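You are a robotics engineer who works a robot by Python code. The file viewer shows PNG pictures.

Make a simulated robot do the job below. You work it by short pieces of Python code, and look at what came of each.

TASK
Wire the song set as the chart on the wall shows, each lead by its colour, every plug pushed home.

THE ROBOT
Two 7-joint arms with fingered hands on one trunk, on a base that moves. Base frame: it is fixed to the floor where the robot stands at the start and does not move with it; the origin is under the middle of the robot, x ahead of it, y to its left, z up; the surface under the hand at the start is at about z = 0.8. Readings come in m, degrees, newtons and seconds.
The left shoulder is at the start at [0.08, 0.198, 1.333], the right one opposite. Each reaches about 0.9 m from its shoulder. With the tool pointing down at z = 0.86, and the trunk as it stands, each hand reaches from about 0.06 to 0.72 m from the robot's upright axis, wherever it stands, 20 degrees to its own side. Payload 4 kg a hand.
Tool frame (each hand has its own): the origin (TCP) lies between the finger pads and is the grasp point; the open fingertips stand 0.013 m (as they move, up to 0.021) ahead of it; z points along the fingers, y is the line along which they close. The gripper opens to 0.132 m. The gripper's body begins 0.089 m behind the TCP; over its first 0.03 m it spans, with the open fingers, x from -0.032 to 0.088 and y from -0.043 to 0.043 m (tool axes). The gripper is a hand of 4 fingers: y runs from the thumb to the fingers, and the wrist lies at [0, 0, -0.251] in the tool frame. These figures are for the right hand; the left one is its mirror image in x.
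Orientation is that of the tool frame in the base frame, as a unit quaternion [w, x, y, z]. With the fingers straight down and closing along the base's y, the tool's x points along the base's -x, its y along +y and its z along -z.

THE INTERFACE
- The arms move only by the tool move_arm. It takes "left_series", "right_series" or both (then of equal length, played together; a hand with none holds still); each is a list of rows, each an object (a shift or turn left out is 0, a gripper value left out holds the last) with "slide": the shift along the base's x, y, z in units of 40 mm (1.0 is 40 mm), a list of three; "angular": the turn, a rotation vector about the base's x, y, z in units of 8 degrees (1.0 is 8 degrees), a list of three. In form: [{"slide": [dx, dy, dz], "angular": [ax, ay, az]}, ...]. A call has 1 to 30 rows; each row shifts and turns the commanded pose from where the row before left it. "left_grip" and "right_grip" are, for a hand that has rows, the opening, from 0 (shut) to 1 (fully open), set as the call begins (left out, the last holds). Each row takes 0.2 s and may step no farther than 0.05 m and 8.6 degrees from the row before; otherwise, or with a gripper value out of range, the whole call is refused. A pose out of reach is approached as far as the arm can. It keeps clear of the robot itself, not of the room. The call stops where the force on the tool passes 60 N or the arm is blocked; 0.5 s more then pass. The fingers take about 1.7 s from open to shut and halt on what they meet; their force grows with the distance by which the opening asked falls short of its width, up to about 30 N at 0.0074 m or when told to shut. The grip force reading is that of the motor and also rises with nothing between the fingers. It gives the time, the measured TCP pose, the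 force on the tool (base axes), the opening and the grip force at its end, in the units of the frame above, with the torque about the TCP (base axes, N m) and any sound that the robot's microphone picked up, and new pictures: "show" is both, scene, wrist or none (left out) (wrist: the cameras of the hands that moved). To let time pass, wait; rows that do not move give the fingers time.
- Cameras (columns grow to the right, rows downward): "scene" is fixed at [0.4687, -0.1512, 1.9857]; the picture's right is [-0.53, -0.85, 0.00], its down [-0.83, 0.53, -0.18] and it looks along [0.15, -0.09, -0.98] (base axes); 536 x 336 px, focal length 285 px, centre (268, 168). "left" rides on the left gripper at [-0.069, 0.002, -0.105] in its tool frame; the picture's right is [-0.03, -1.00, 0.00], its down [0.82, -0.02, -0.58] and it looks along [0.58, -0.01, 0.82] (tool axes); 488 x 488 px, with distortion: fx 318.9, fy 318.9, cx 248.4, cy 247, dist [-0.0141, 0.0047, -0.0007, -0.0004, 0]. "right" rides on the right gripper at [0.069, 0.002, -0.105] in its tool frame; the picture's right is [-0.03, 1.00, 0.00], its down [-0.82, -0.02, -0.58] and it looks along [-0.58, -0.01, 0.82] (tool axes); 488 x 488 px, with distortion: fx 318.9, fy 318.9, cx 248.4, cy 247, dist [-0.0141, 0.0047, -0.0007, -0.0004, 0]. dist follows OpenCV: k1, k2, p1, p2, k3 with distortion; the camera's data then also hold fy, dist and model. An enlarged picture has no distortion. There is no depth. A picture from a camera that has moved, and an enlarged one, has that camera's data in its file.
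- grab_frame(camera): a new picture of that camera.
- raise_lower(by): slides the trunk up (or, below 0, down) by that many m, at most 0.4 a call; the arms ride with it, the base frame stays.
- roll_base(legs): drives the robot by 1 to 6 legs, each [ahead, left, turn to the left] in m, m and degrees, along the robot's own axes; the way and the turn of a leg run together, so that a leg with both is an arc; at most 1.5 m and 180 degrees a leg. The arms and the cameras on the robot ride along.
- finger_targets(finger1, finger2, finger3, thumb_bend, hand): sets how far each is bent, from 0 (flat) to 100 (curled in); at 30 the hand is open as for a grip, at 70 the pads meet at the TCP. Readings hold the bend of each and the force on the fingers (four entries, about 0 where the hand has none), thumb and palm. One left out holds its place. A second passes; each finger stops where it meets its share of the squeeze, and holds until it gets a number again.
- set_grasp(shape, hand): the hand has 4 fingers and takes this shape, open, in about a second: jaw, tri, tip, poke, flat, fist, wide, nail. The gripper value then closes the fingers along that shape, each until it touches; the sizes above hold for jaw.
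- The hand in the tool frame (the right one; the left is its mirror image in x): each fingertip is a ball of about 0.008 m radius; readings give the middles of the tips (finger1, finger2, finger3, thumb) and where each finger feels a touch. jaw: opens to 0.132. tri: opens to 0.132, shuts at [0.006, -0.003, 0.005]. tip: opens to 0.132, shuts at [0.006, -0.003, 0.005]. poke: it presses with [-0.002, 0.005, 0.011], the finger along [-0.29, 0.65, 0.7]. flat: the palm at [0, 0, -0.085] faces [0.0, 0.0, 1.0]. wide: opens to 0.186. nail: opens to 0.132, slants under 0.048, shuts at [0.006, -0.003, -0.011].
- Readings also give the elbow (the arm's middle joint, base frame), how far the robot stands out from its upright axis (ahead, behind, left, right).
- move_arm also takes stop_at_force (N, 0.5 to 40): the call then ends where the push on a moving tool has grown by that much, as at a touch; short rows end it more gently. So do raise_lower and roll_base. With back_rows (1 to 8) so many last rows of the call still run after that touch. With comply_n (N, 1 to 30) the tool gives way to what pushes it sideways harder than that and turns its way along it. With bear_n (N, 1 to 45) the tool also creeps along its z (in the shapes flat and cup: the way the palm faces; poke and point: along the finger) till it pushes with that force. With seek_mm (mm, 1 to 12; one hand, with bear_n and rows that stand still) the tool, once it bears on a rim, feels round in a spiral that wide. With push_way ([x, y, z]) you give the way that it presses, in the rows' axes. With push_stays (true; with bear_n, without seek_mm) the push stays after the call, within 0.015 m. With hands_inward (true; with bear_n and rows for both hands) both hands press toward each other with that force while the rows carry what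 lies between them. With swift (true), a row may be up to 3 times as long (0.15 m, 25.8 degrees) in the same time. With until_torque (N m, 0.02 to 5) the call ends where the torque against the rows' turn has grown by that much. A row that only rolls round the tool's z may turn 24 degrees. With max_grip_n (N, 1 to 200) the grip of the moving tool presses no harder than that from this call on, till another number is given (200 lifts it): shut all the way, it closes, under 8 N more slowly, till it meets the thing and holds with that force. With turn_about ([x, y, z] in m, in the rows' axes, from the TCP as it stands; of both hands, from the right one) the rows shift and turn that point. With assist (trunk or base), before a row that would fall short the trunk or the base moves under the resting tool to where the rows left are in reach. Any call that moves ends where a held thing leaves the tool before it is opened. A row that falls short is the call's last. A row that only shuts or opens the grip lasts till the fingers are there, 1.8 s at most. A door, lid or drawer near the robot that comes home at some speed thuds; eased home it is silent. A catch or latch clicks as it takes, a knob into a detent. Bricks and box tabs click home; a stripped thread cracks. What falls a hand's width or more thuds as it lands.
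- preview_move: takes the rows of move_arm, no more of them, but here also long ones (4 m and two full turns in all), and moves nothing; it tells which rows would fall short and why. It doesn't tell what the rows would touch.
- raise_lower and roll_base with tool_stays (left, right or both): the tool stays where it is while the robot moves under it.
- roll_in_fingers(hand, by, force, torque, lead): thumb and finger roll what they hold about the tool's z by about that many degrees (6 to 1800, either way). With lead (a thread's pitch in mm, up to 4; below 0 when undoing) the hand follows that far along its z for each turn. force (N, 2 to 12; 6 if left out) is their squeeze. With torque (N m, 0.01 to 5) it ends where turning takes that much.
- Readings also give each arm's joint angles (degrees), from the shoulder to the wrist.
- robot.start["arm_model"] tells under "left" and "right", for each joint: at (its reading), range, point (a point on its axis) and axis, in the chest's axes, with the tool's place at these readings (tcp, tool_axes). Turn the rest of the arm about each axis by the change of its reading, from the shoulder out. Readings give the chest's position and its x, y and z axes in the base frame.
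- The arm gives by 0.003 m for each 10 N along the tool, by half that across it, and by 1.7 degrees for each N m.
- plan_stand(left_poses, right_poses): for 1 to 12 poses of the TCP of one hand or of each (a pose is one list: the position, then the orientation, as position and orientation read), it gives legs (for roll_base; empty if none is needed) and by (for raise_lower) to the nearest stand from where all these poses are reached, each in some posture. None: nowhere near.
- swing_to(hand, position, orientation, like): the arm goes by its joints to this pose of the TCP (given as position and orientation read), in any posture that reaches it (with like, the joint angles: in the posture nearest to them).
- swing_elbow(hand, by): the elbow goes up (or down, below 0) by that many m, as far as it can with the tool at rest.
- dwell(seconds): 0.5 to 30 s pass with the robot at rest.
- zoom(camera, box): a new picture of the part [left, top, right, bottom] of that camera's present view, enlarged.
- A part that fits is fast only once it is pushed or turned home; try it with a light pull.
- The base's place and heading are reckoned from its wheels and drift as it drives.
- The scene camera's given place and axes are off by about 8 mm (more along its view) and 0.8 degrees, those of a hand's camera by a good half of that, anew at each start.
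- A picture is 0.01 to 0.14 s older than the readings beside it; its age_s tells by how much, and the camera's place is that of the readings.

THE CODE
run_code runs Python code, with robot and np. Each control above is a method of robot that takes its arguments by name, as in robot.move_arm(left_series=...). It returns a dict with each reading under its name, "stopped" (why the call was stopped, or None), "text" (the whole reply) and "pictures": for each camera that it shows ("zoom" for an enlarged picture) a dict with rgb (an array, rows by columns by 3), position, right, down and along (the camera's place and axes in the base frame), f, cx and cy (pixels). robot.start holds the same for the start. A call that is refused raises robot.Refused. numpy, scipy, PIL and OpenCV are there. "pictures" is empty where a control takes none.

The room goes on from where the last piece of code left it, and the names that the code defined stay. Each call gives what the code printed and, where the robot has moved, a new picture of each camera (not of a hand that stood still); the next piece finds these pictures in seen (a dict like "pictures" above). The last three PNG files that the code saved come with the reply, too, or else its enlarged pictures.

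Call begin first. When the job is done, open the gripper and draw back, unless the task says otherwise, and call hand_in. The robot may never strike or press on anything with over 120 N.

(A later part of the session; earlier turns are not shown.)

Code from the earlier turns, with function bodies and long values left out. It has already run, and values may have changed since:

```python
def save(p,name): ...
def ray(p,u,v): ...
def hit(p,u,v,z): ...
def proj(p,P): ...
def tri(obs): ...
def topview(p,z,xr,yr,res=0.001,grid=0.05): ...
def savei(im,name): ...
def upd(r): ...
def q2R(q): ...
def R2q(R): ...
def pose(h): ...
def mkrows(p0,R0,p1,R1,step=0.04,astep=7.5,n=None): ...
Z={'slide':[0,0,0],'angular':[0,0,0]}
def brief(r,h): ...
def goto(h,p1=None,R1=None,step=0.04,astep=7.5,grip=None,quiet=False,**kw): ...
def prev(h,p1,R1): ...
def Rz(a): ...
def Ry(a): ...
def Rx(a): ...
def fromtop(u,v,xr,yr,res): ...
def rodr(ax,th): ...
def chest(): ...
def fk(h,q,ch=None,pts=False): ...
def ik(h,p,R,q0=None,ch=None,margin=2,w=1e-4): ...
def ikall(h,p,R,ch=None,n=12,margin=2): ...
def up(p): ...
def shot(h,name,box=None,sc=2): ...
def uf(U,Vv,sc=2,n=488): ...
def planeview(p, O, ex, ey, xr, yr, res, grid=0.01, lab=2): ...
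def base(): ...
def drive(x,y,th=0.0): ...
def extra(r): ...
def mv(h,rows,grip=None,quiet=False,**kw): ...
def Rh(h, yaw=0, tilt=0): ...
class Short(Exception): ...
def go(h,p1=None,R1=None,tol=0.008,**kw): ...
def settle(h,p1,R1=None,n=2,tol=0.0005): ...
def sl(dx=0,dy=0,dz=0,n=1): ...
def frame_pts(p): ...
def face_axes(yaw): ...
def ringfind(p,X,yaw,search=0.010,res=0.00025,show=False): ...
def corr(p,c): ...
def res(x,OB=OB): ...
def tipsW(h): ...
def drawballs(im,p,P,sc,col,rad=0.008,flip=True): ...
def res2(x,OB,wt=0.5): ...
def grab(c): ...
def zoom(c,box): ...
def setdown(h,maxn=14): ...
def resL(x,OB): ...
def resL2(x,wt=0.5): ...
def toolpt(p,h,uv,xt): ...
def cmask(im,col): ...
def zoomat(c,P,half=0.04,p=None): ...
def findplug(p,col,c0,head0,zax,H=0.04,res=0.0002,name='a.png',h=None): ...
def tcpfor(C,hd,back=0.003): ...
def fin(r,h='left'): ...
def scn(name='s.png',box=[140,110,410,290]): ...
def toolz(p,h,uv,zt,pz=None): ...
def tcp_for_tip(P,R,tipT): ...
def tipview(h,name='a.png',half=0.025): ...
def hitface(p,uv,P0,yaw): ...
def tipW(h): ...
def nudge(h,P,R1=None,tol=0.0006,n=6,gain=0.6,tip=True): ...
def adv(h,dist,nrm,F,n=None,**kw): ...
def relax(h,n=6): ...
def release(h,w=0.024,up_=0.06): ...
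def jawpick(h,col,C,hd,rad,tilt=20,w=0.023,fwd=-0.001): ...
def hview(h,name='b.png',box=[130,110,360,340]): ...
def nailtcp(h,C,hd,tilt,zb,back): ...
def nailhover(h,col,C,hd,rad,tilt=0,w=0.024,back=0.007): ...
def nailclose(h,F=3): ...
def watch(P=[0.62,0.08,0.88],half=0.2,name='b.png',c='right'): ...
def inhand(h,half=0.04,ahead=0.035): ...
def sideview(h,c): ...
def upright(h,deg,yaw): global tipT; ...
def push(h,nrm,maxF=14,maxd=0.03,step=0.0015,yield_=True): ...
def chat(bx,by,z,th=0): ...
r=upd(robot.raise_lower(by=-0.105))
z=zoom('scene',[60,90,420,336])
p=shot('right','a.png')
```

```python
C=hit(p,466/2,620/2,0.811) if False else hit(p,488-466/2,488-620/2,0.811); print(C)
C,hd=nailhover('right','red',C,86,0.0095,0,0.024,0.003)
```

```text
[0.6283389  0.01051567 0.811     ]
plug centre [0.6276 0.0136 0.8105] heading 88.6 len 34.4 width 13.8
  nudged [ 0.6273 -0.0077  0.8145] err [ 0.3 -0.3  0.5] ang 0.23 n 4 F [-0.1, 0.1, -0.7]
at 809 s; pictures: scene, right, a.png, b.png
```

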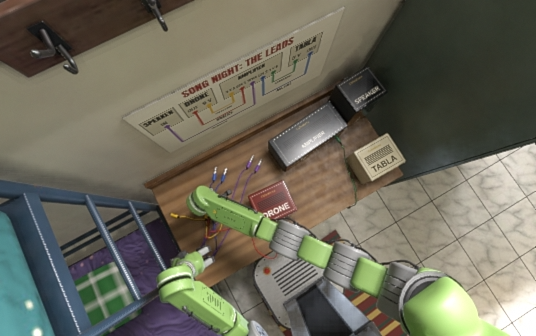

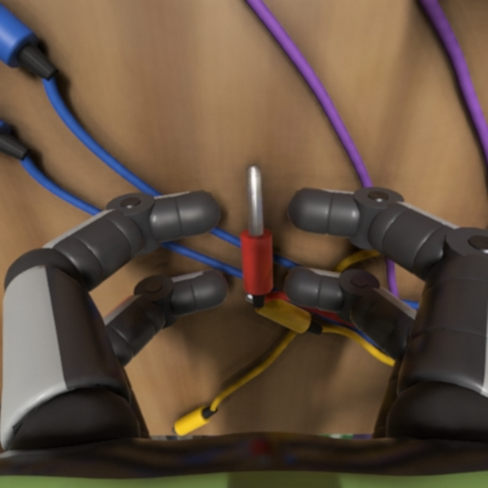

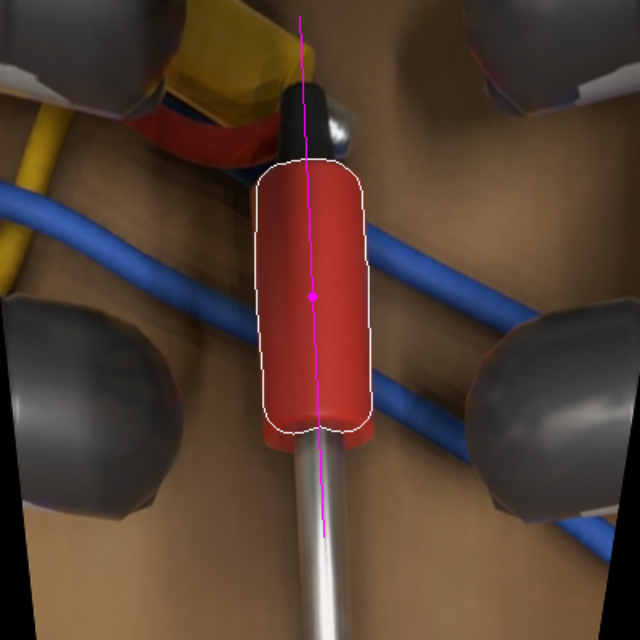

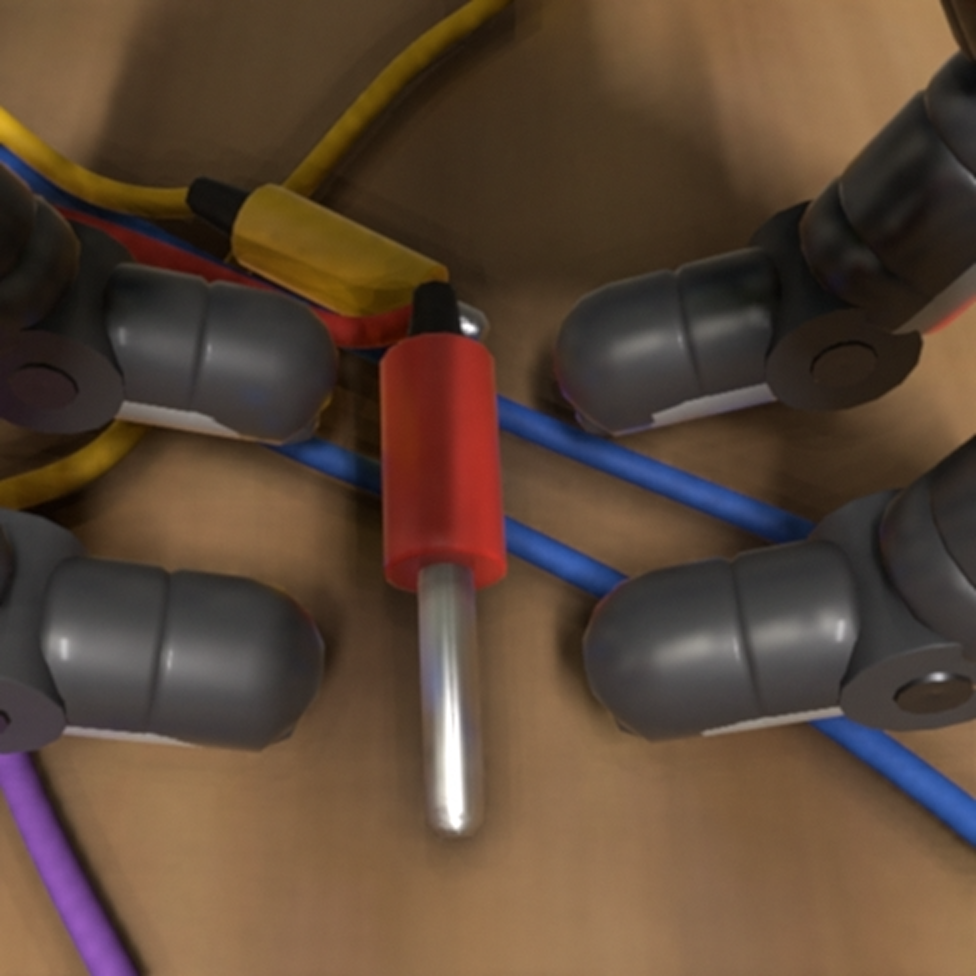

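```python
nailclose('right',3)
watch([0.60,0.03,0.82],0.1,'c.png','left')
```

```text
!! stopped in row 10 (right hand): the force on the tool changed by as much as was asked; the commanded pose now lies on the row's line, as far along as the tool got
  right pos [ 0.6278 -0.0085  0.8008] F [1.4, 0.0, 2.4] T [0.04, -0.03, 0.0] w 0.0236 gf 0.0 J [-33.9, 43.0, 11.0, 26.5, 150.7, 96.5, 6.3] stopped: None
   mean [0.86, 0.16, 2.6] ff [0.1, 0.0, 0.0, 0.1, 0.1, 0.1] tips [[0.0176, 0.0203, -0.0113], [-0.0178, 0.0197, -0.0116], [-0.0178, -0.0204, -0.01], [0.0189, -0.0196, -0.0101]]
   mean [0.44, -0.15, 2.6] ff [4.8, 4.2, 4.1, 0.0, 5.0, 0.1] tips [[0.018, 0.0069, -0.0117], [-0.0172, 0.0119, -0.011], [-0.0182, -0.0133, -0.012], [0.0188, -0.0099, -0.0111]]
  right pos [ 0.6279 -0.0079  0.7991] F [1.7, -0.5, 1.9] T [-0.05, -0.02, 0.04] w 0.0037 gf 30.3 J [-34.0, 43.2, 10.8, 26.3, 150.6, 96.4, 6.5] stopped: None
   mean [1.02, -0.31, 2.64] ff [27.1, 25.3, 26.4, 0.0, 27.1, 0.0] tips [[0.018, 0.0069, -0.0117], [-0.0186, 0.0119, -0.0116], [-0.0184, -0.0127, -0.0122], [0.0188, -0.0099, -0.0111]]
  right pos [ 0.628  -0.0082  0.8145] F [-0.7, 0.8, 0.3] T [0.05, -0.02, 0.01] w 0.003 gf 30.0 J [-34.0, 40.4, 14.9, 28.3, 148.7, 100.7, 4.5] stopped: None
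   mean [-0.01, 0.35, 0.35] ff [26.5, 25.6, 26.4, 0.0, 25.5, 0.1] tips [[0.018, 0.0069, -0.0117], [-0.0186, 0.0119, -0.0116], [-0.0184, -0.0127, -0.0122], [0.0188, -0.0099, -0.0111]]
at 827 s; pictures: scene, right, a.png, b.png, c.png
```

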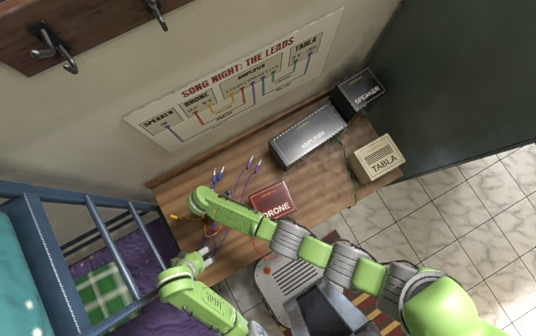

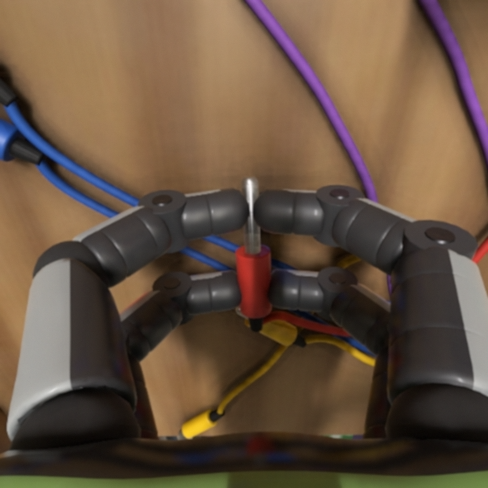

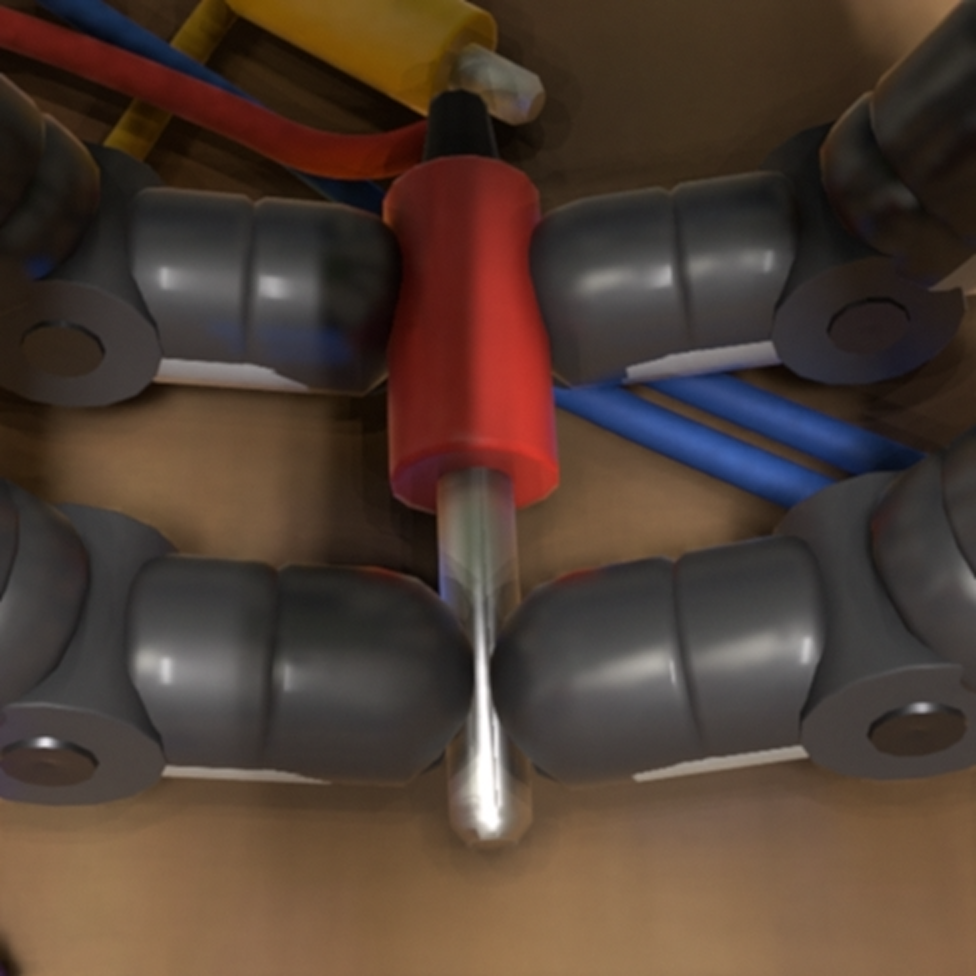

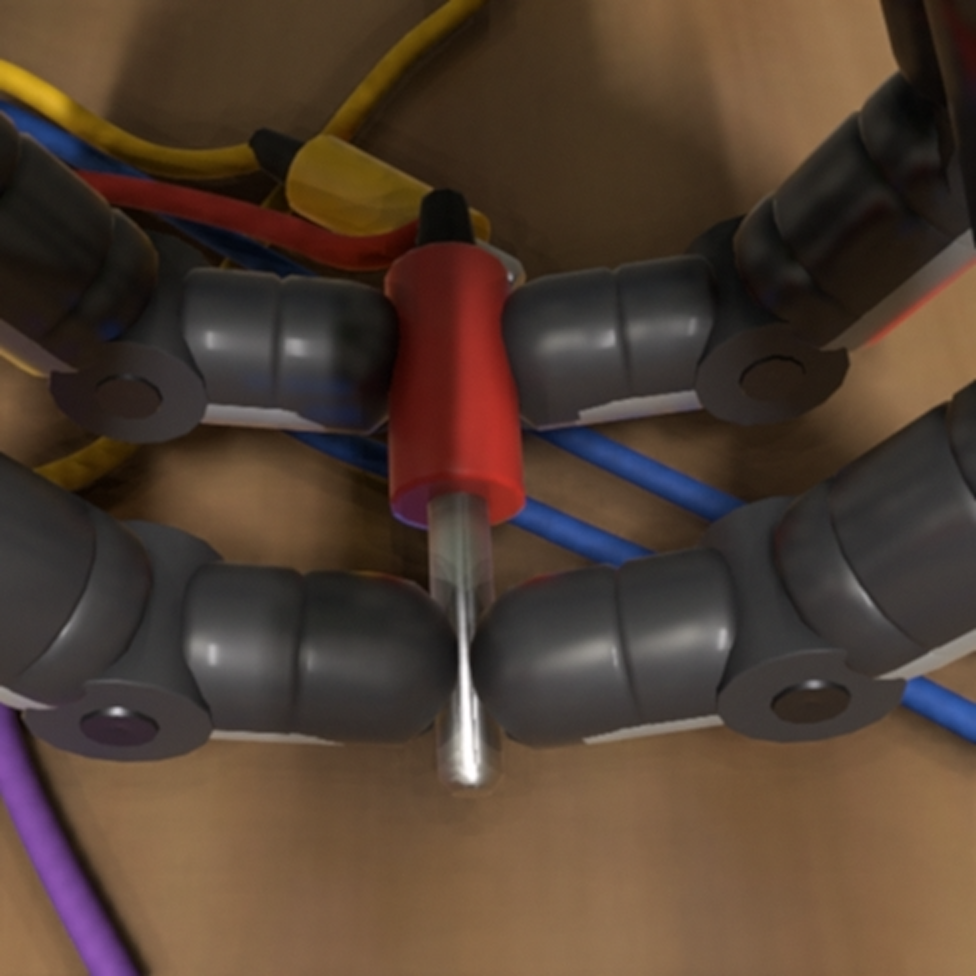

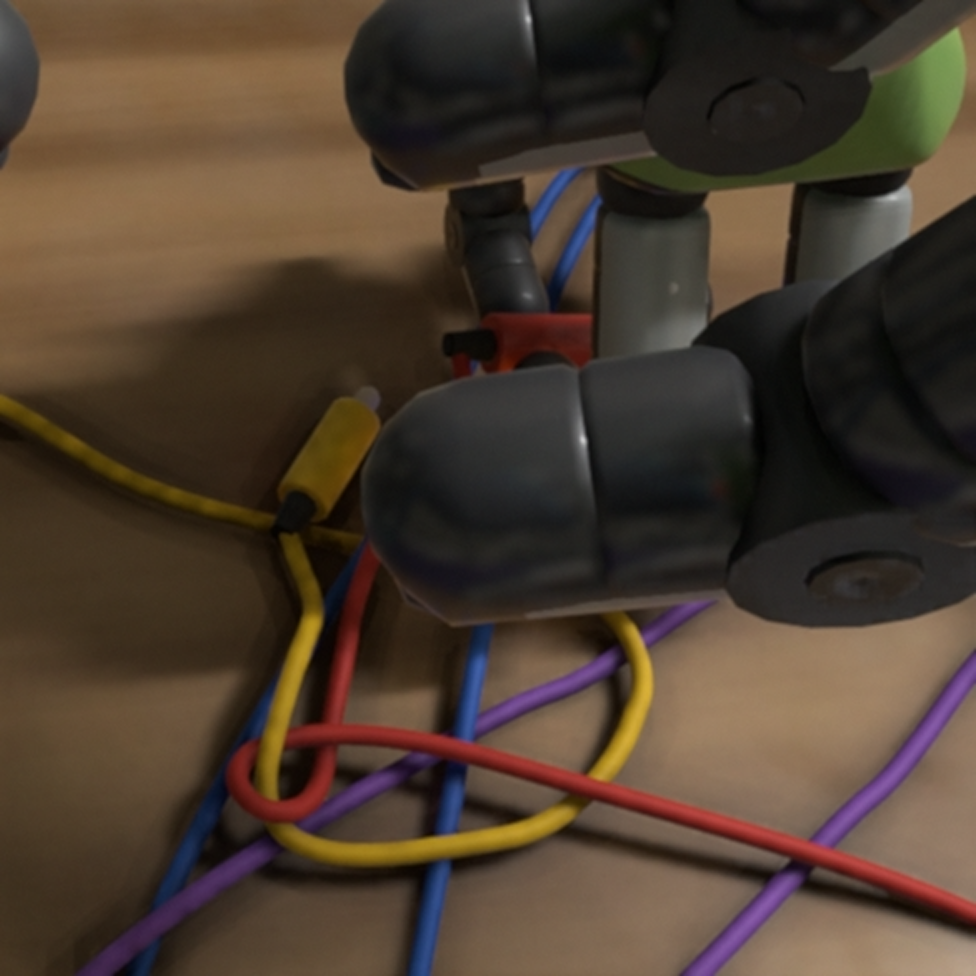

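```python
mv('left',[Z]*8,grip=1,quiet=True)
go('right',[0.645,-0.04,0.835],Rh('right',88,0),step=0.01)
r=mv('right',[Z]*3)
watch([0.57,0.05,0.81],0.09,'a.png','left'); shot('right','b.png')
```

```text
right pos [ 0.6458 -0.0397  0.8345] F [0.9, -0.5, -0.1] T [0.02, -0.01, 0.01] w 0.0033 gf 29.6 J [-30.2, 35.7, 21.3, 31.2, 146.3, 106.5, -1.4] stopped: None
   err mm [ 0.8  0.3 -0.5] deg 0.25
  right pos [ 0.6456 -0.0397  0.8344] F [-0.3, -0.1, -0.3] T [-0.03, 0.03, 0.01] w 0.0033 gf 30.1 J [-30.3, 35.7, 21.2, 31.2, 146.3, 106.5, -1.4] stopped: None
at 839 s; pictures: scene, right, left, a.png, b.png
```

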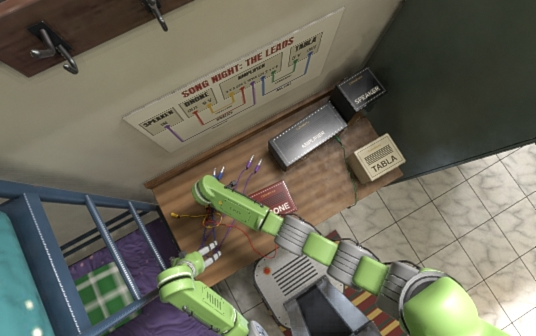

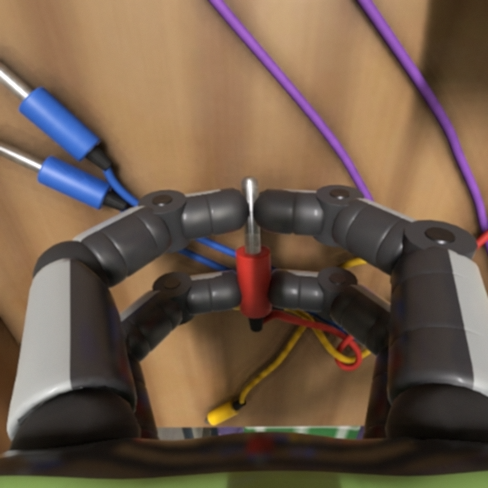

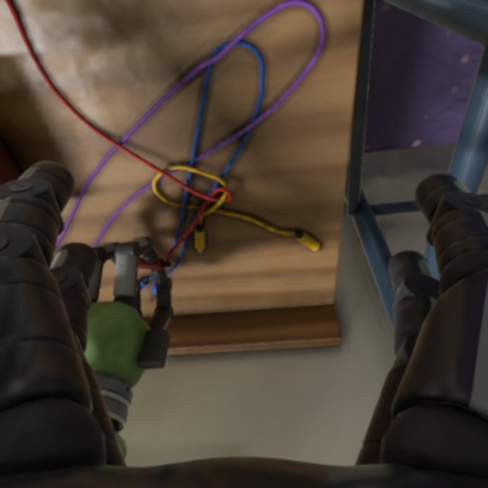

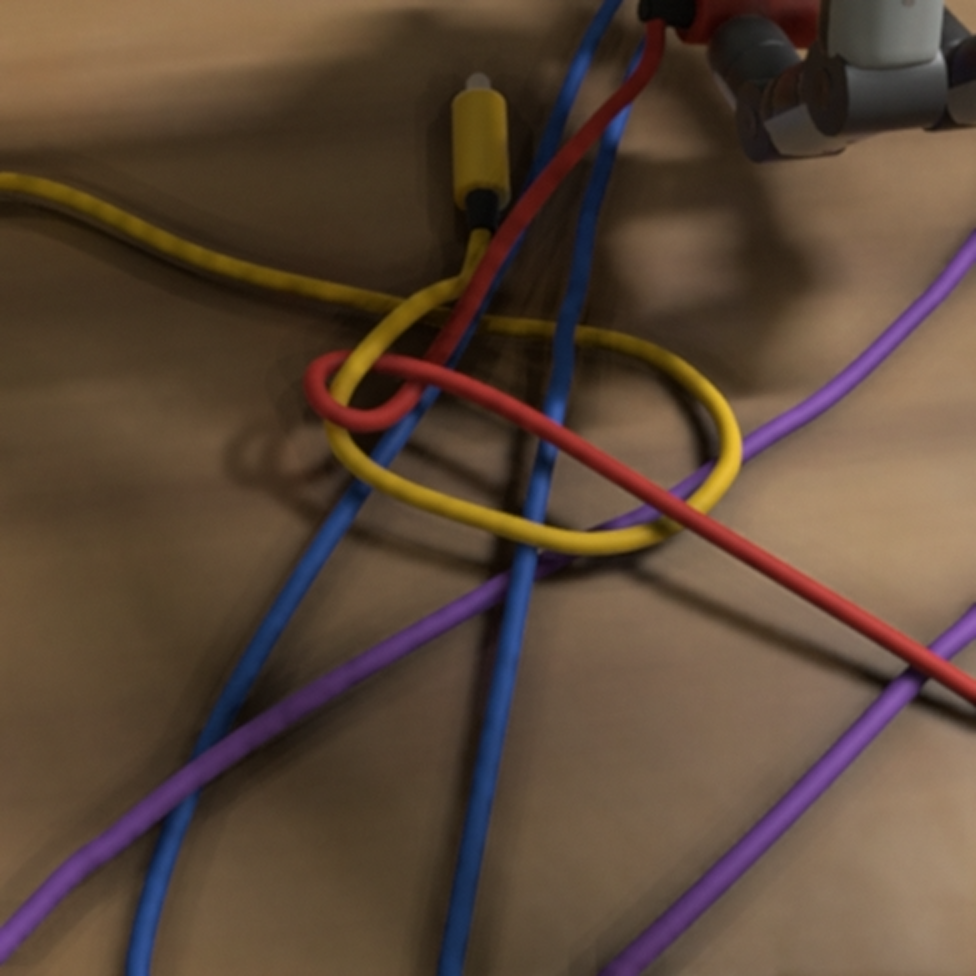

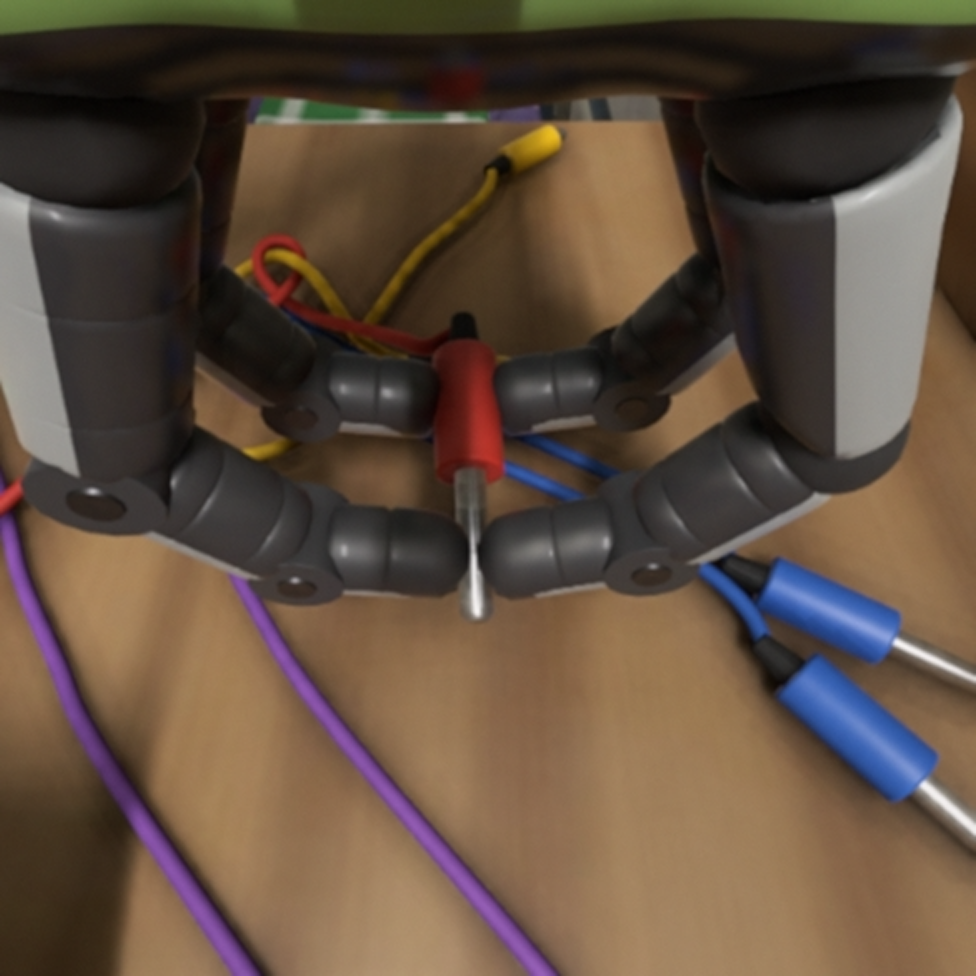

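```python
go('right',[0.675,-0.09,0.855],Rh('right',95,0),step=0.012)
watch([0.58,0.0,0.81],0.13,'a.png','left')
go('right',[0.68,-0.15,0.865],Rh('right',100,0),step=0.012)
r=mv('right',[Z]*3)
watch([0.58,0.0,0.81],0.15,'b.png','left'); shot('right','c.png')
```

```text
right pos [ 0.6746 -0.0897  0.8542] F [0.3, 0.2, -0.2] T [-0.01, -0.02, 0.0] w 0.0033 gf 30.1 J [-24.5, 34.9, 25.2, 30.4, 144.3, 110.0, -15.8] stopped: None
   err mm [-0.4  0.3 -0.8] deg 0.17
  right pos [ 0.679  -0.1509  0.8667] F [0.3, 0.1, 0.0] T [0.04, 0.02, 0.01] w 0.0025 gf 30.2 J [-18.5, 26.9, 34.1, 33.5, 141.4, 115.9, -30.0] stopped: None
   err mm [-1.  -0.9  1.7] deg 0.12
  right pos [ 0.679  -0.1507  0.8665] F [-0.6, 0.8, 0.6] T [-0.01, 0.01, 0.01] w 0.0024 gf 30.3 J [-18.5, 27.0, 34.0, 33.5, 141.3, 115.9, -29.9] stopped: None
at 852 s; pictures: scene, right, a.png, b.png, c.png
```

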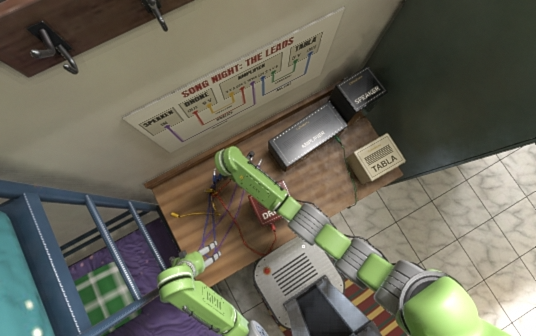

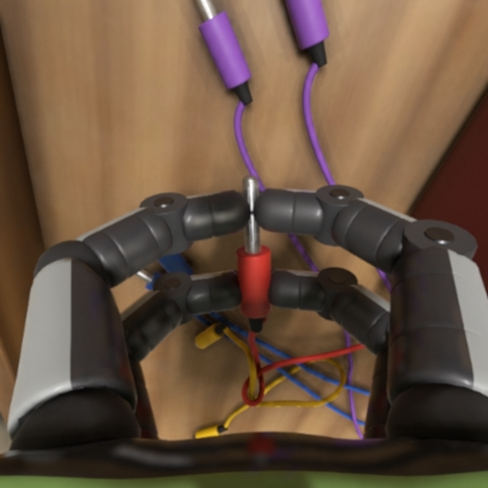

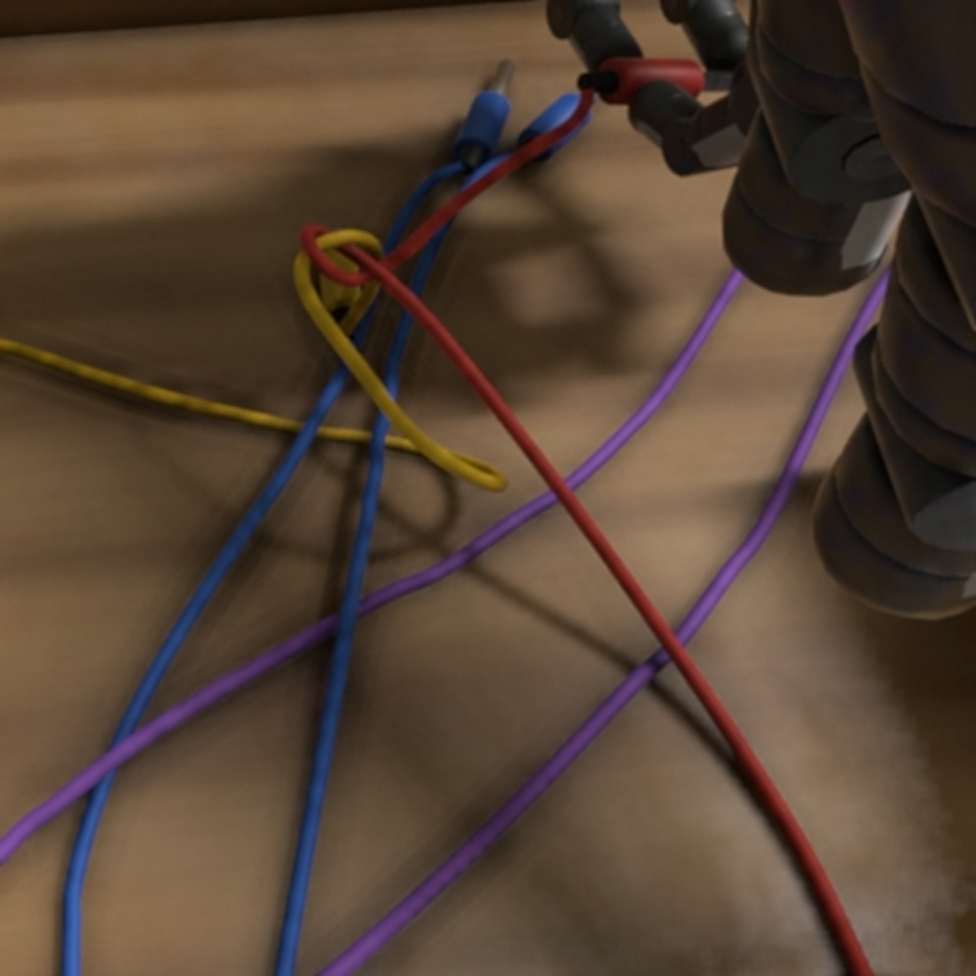

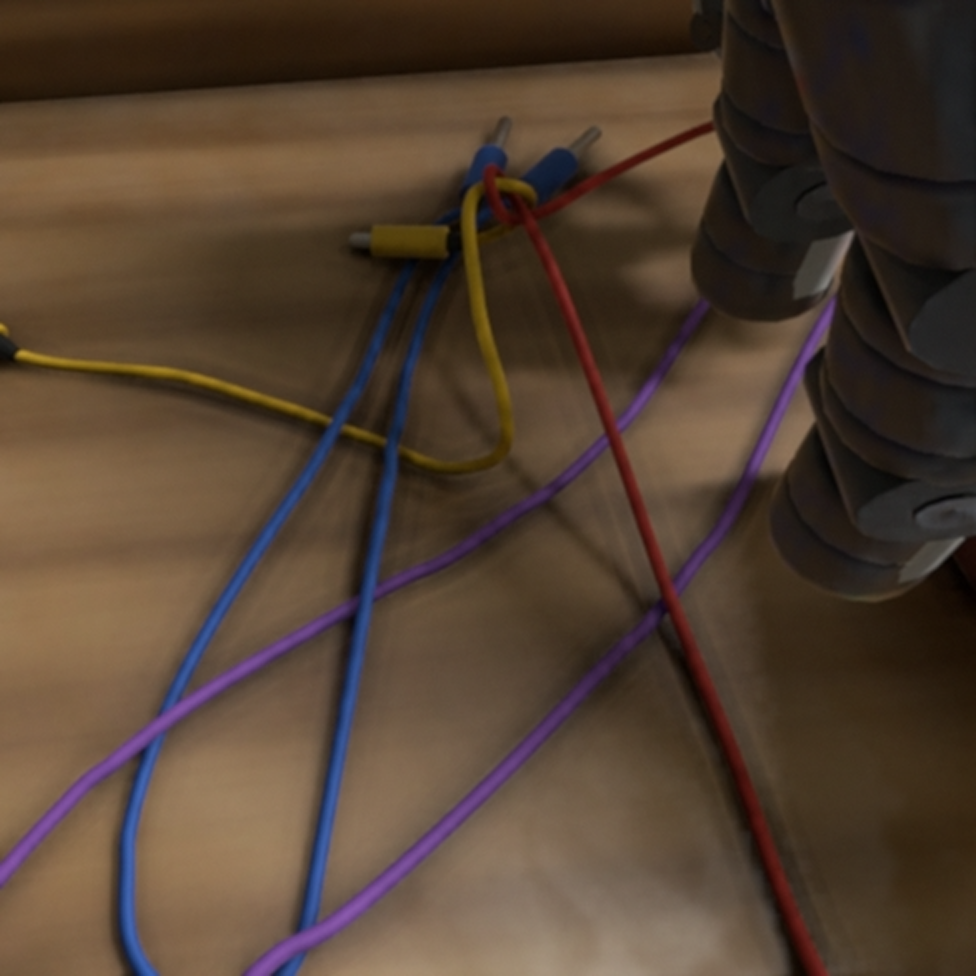

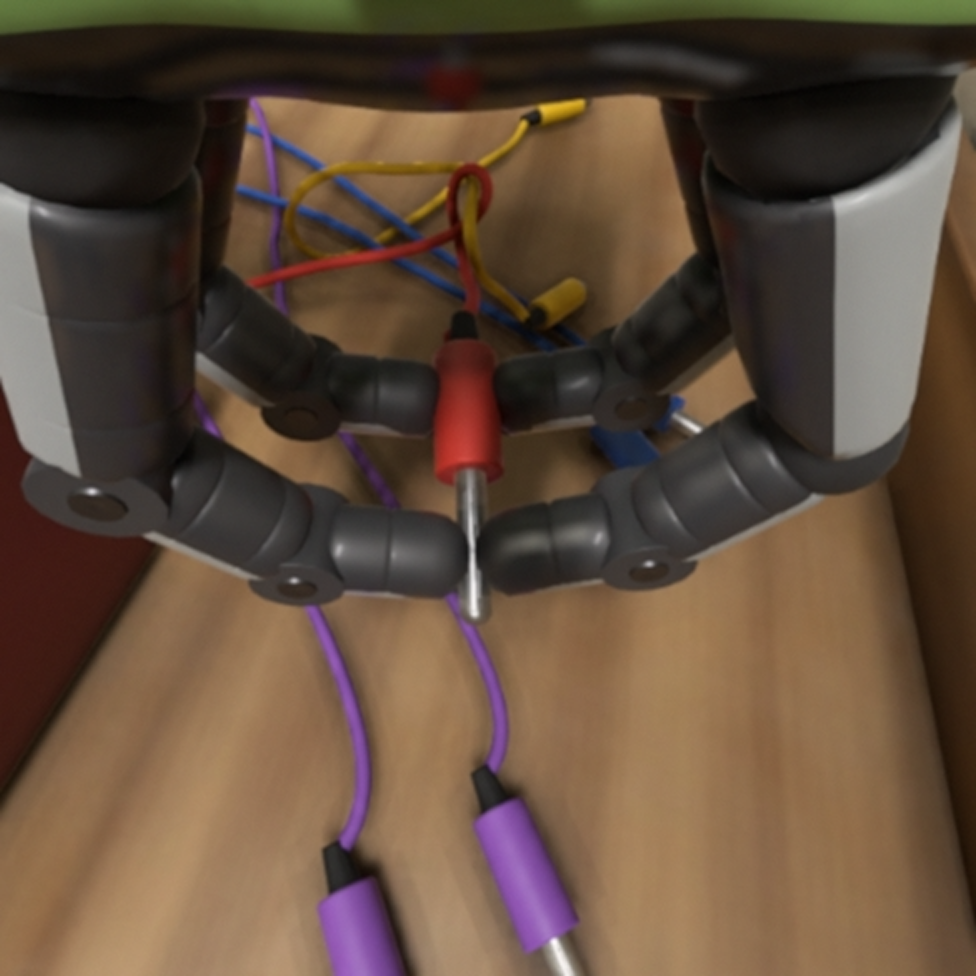

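```python
p=grab('left'); savei(topview(p,0.803,(0.44,0.78),(-0.14,0.22),0.0004,0.02),'a.png')
for yaw,tilt in [(30,15),(45,15)]:
    R=Rh('left',yaw,tilt); T=np.array([0.625,0.085,0.812])-R.apply([-0.018,0,-0.011])
    print(T, ik('left',T,R))
print(Rh('left',0,0).apply([0,1,0]))
```

```text
[0.64252288 0.09511684 0.80603356] (array([ -1.07805436,   0.24786959,  32.82982834,  65.31099908,
       140.09587238, 103.09468354,  88.40432667]), np.float64(1.600415426110058e-07), np.float64(3.1770749157822375e-05))
[0.63930737 0.09930737 0.80603356] (array([ -2.28043209,   1.92253678,  32.29252035,  63.69967251,
       135.4284739 , 106.03877055, 102.95285318]), np.float64(1.6861041747246701e-07), np.float64(3.480665048293331e-05))
[-1.2246468e-16 -1.0000000e+00  0.0000000e+00]
at 855 s; pictures: a.png
```

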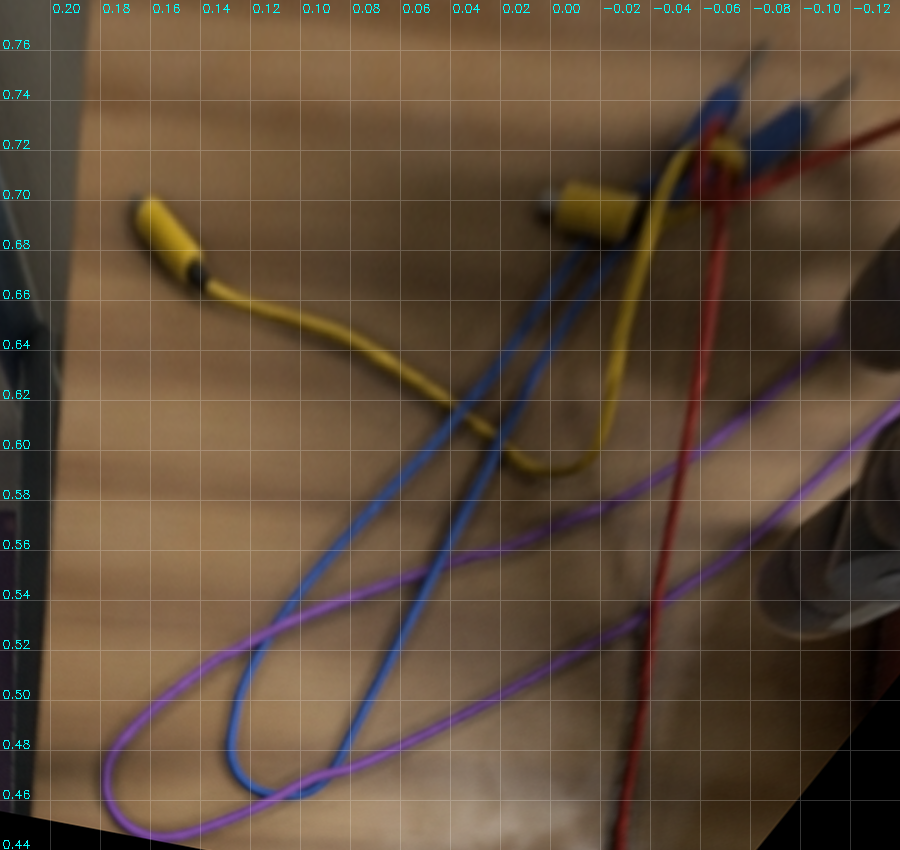

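```python
R=Rh('left',45,12); Pp=np.array([0.653,0.067,0.83]); T=Pp-R.apply([-0.018,0,-0.011])
go('left',[0.58,0.10,0.95],Rh('left',20,12),grip=0,tol=0.015,step=0.025)
go('left',T+[0,0,0.02],R,tol=0.015,step=0.025)
nudge('left',T,R,tip=False,tol=0.001)
shot('left','a.png'); shot('right','b.png')
```

```text
left pos [0.5799 0.0998 0.949 ] F [-0.1, -0.4, 0.0] T [-0.01, -0.01, 0.0] w 0.0782 gf 0.1 J [1.6, -13.6, 54.4, 82.6, 117.3, 145.9, 47.7] stopped: None
   err mm [-0.1 -0.2 -1. ] deg 0.22
  left pos [0.6657 0.0809 0.8428] F [-0.4, -0.3, 0.0] T [-0.02, 0.0, 0.02] w 0.0133 gf 0.1 J [-3.2, 13.0, 23.2, 68.5, 131.0, 118.6, 96.3] stopped: None
   err mm [-1.4 -0.2 -0.2] deg 0.28
  nudged [0.6678 0.0805 0.8235] err [ 0.7 -0.6  0.5] ang 0.28 n 5 F [-0.4, 0.6, 0.6]
at 869 s; pictures: scene, left, a.png, b.png
```

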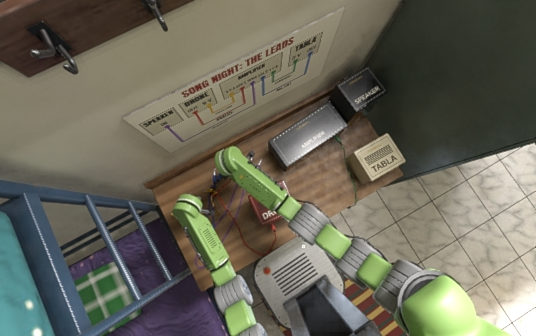

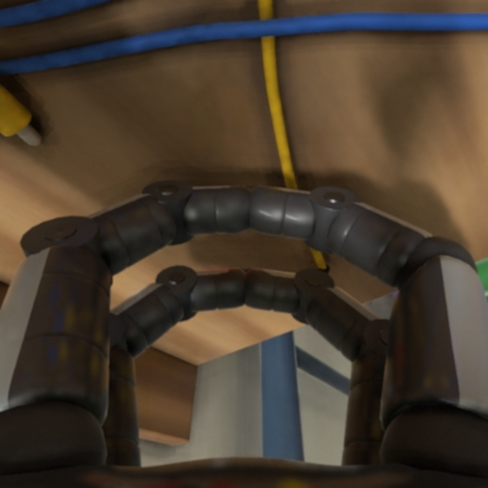

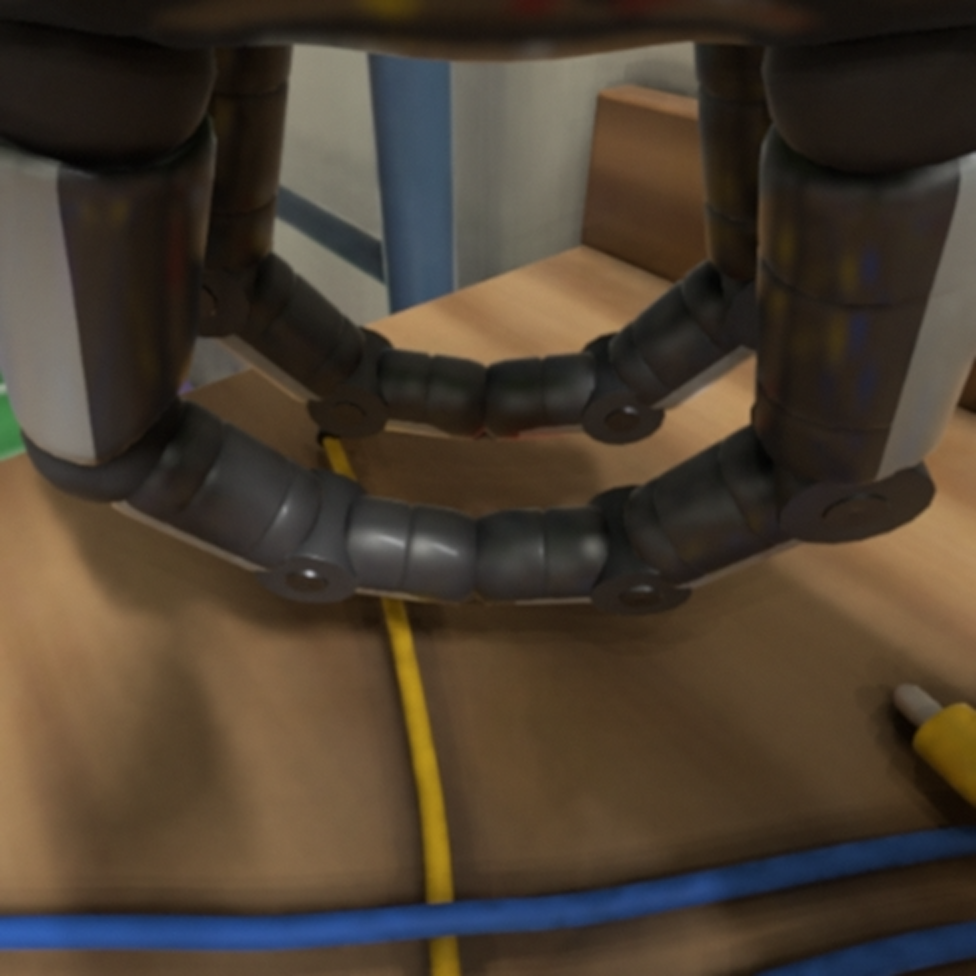

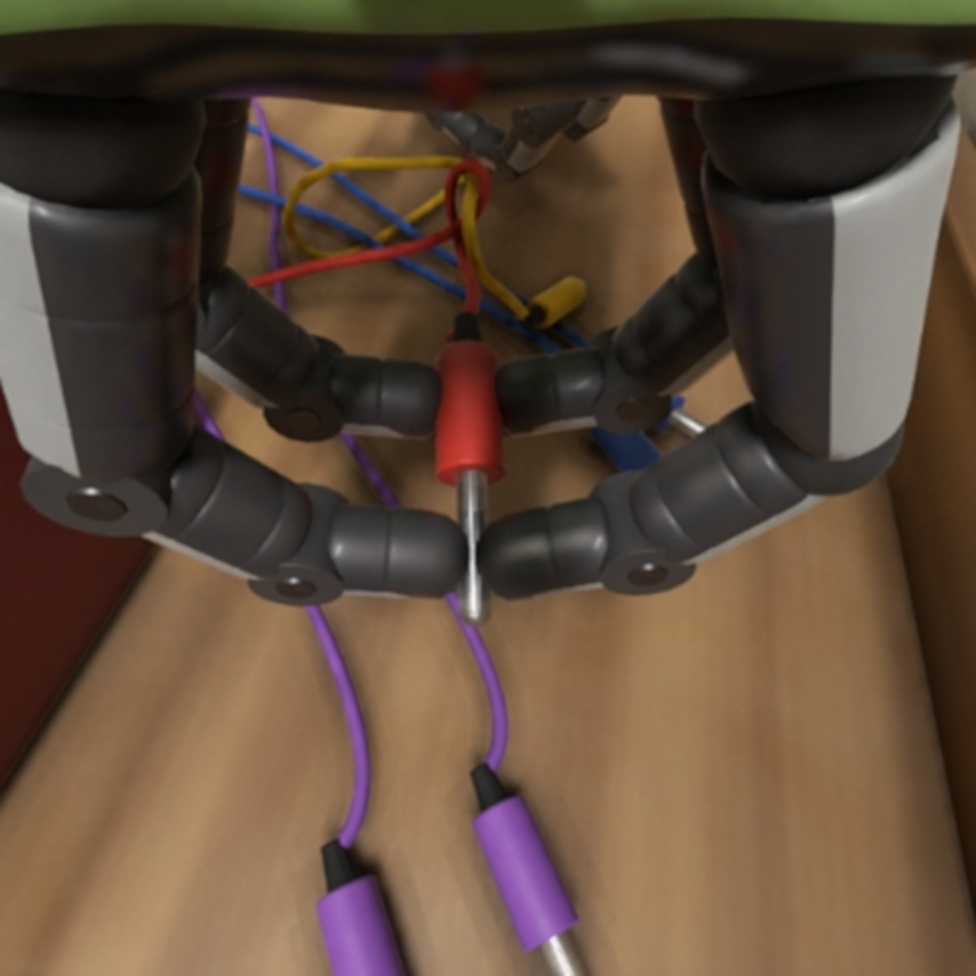

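```python
r=mv('left',sl(dz=-0.03,n=10),stop_at_force=3)
r=mv('left',[Z]*8,bear_n=8,push_way=[0,0,-1],push_stays=True); fin(r)
go('right',[0.68,-0.19,0.90],Rh('right',100,10),step=0.012)
r=mv('right',[Z]*3); print(r['right_mean force'],r['left_ft_force'])
shot('right','a.png')
go('right',[0.68,-0.24,0.93],Rh('right',100,15),step=0.012)
r=mv('right',[Z]*3); print(r['right_mean force'],r['left_ft_force'])
shot('right','b.png'); scn('c.png',[160,140,300,250])
```

```text
!! stopped in row 10 (left hand): the force on the tool changed by as much as was asked; the commanded pose now lies on the row's line, as far along as the tool got
  left pos [0.6661 0.0808 0.8006] F [0.4, 0.2, 1.3] T [-0.02, 0.04, -0.02] w 0.0 gf 30.1 J [-3.1, 14.8, 17.8, 65.6, 136.1, 109.2, 102.2] stopped: stopped in row 10 (left hand): the force on the tool changed by as much as was asked; the commanded pose now lies on the row's line, as far along as the tool got
  left pos [0.6661 0.0807 0.8001] F [-0.9, 1.1, 8.2] T [-0.15, 0.14, -0.01] w 0.0 gf 29.7 J [-3.1, 15.0, 17.5, 65.3, 136.5, 108.8, 102.3] stopped: None
   mean [-0.57, 0.75, 6.94] ff [0.1, 0.1, 0.0, 0.0, 0.0, 0.0] tips [[-0.0181, 0.0029, -0.0121], [0.018, 0.004, -0.0109], [0.0182, -0.005, -0.0108], [-0.0187, -0.0061, -0.0119]]
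  right pos [ 0.682  -0.1905  0.8989] F [0.9, 0.0, -0.2] T [-0.01, 0.01, 0.01] w 0.0017 gf 29.7 J [-9.7, 22.0, 44.2, 32.9, 147.5, 122.9, -41.1] stopped: None
   err mm [ 2.  -0.5 -1.1] deg 0.12
  right pos [ 0.6822 -0.1906  0.8991] F [0.2, 1.0, -0.3] T [-0.02, 0.0, -0.02] w 0.0017 gf 29.8 J [-9.7, 22.0, 44.2, 32.9, 147.6, 122.9, -41.1] stopped: None
[0.12, 0.17, -0.38] [-0.5, 1.0, 8.0]
  right pos [ 0.6788 -0.2397  0.9299] F [-1.1, 0.7, -0.3] T [-0.07, 0.0, -0.04] w 0.0017 gf 30.2 J [-2.1, 19.0, 50.8, 32.7, 148.0, 131.0, -51.7] stopped: None
   err mm [-1.2  0.3 -0.1] deg 0.27
  right pos [ 0.6792 -0.2401  0.9303] F [0.1, 0.7, -0.5] T [-0.05, -0.02, -0.03] w 0.0017 gf 30.1 J [-2.1, 19.2, 50.7, 32.6, 147.9, 131.0, -51.8] stopped: None
[-0.12, 0.74, -0.84] [-1.4, 0.2, 8.1]
at 886 s; pictures: scene, right, left, a.png, b.png, c.png
```

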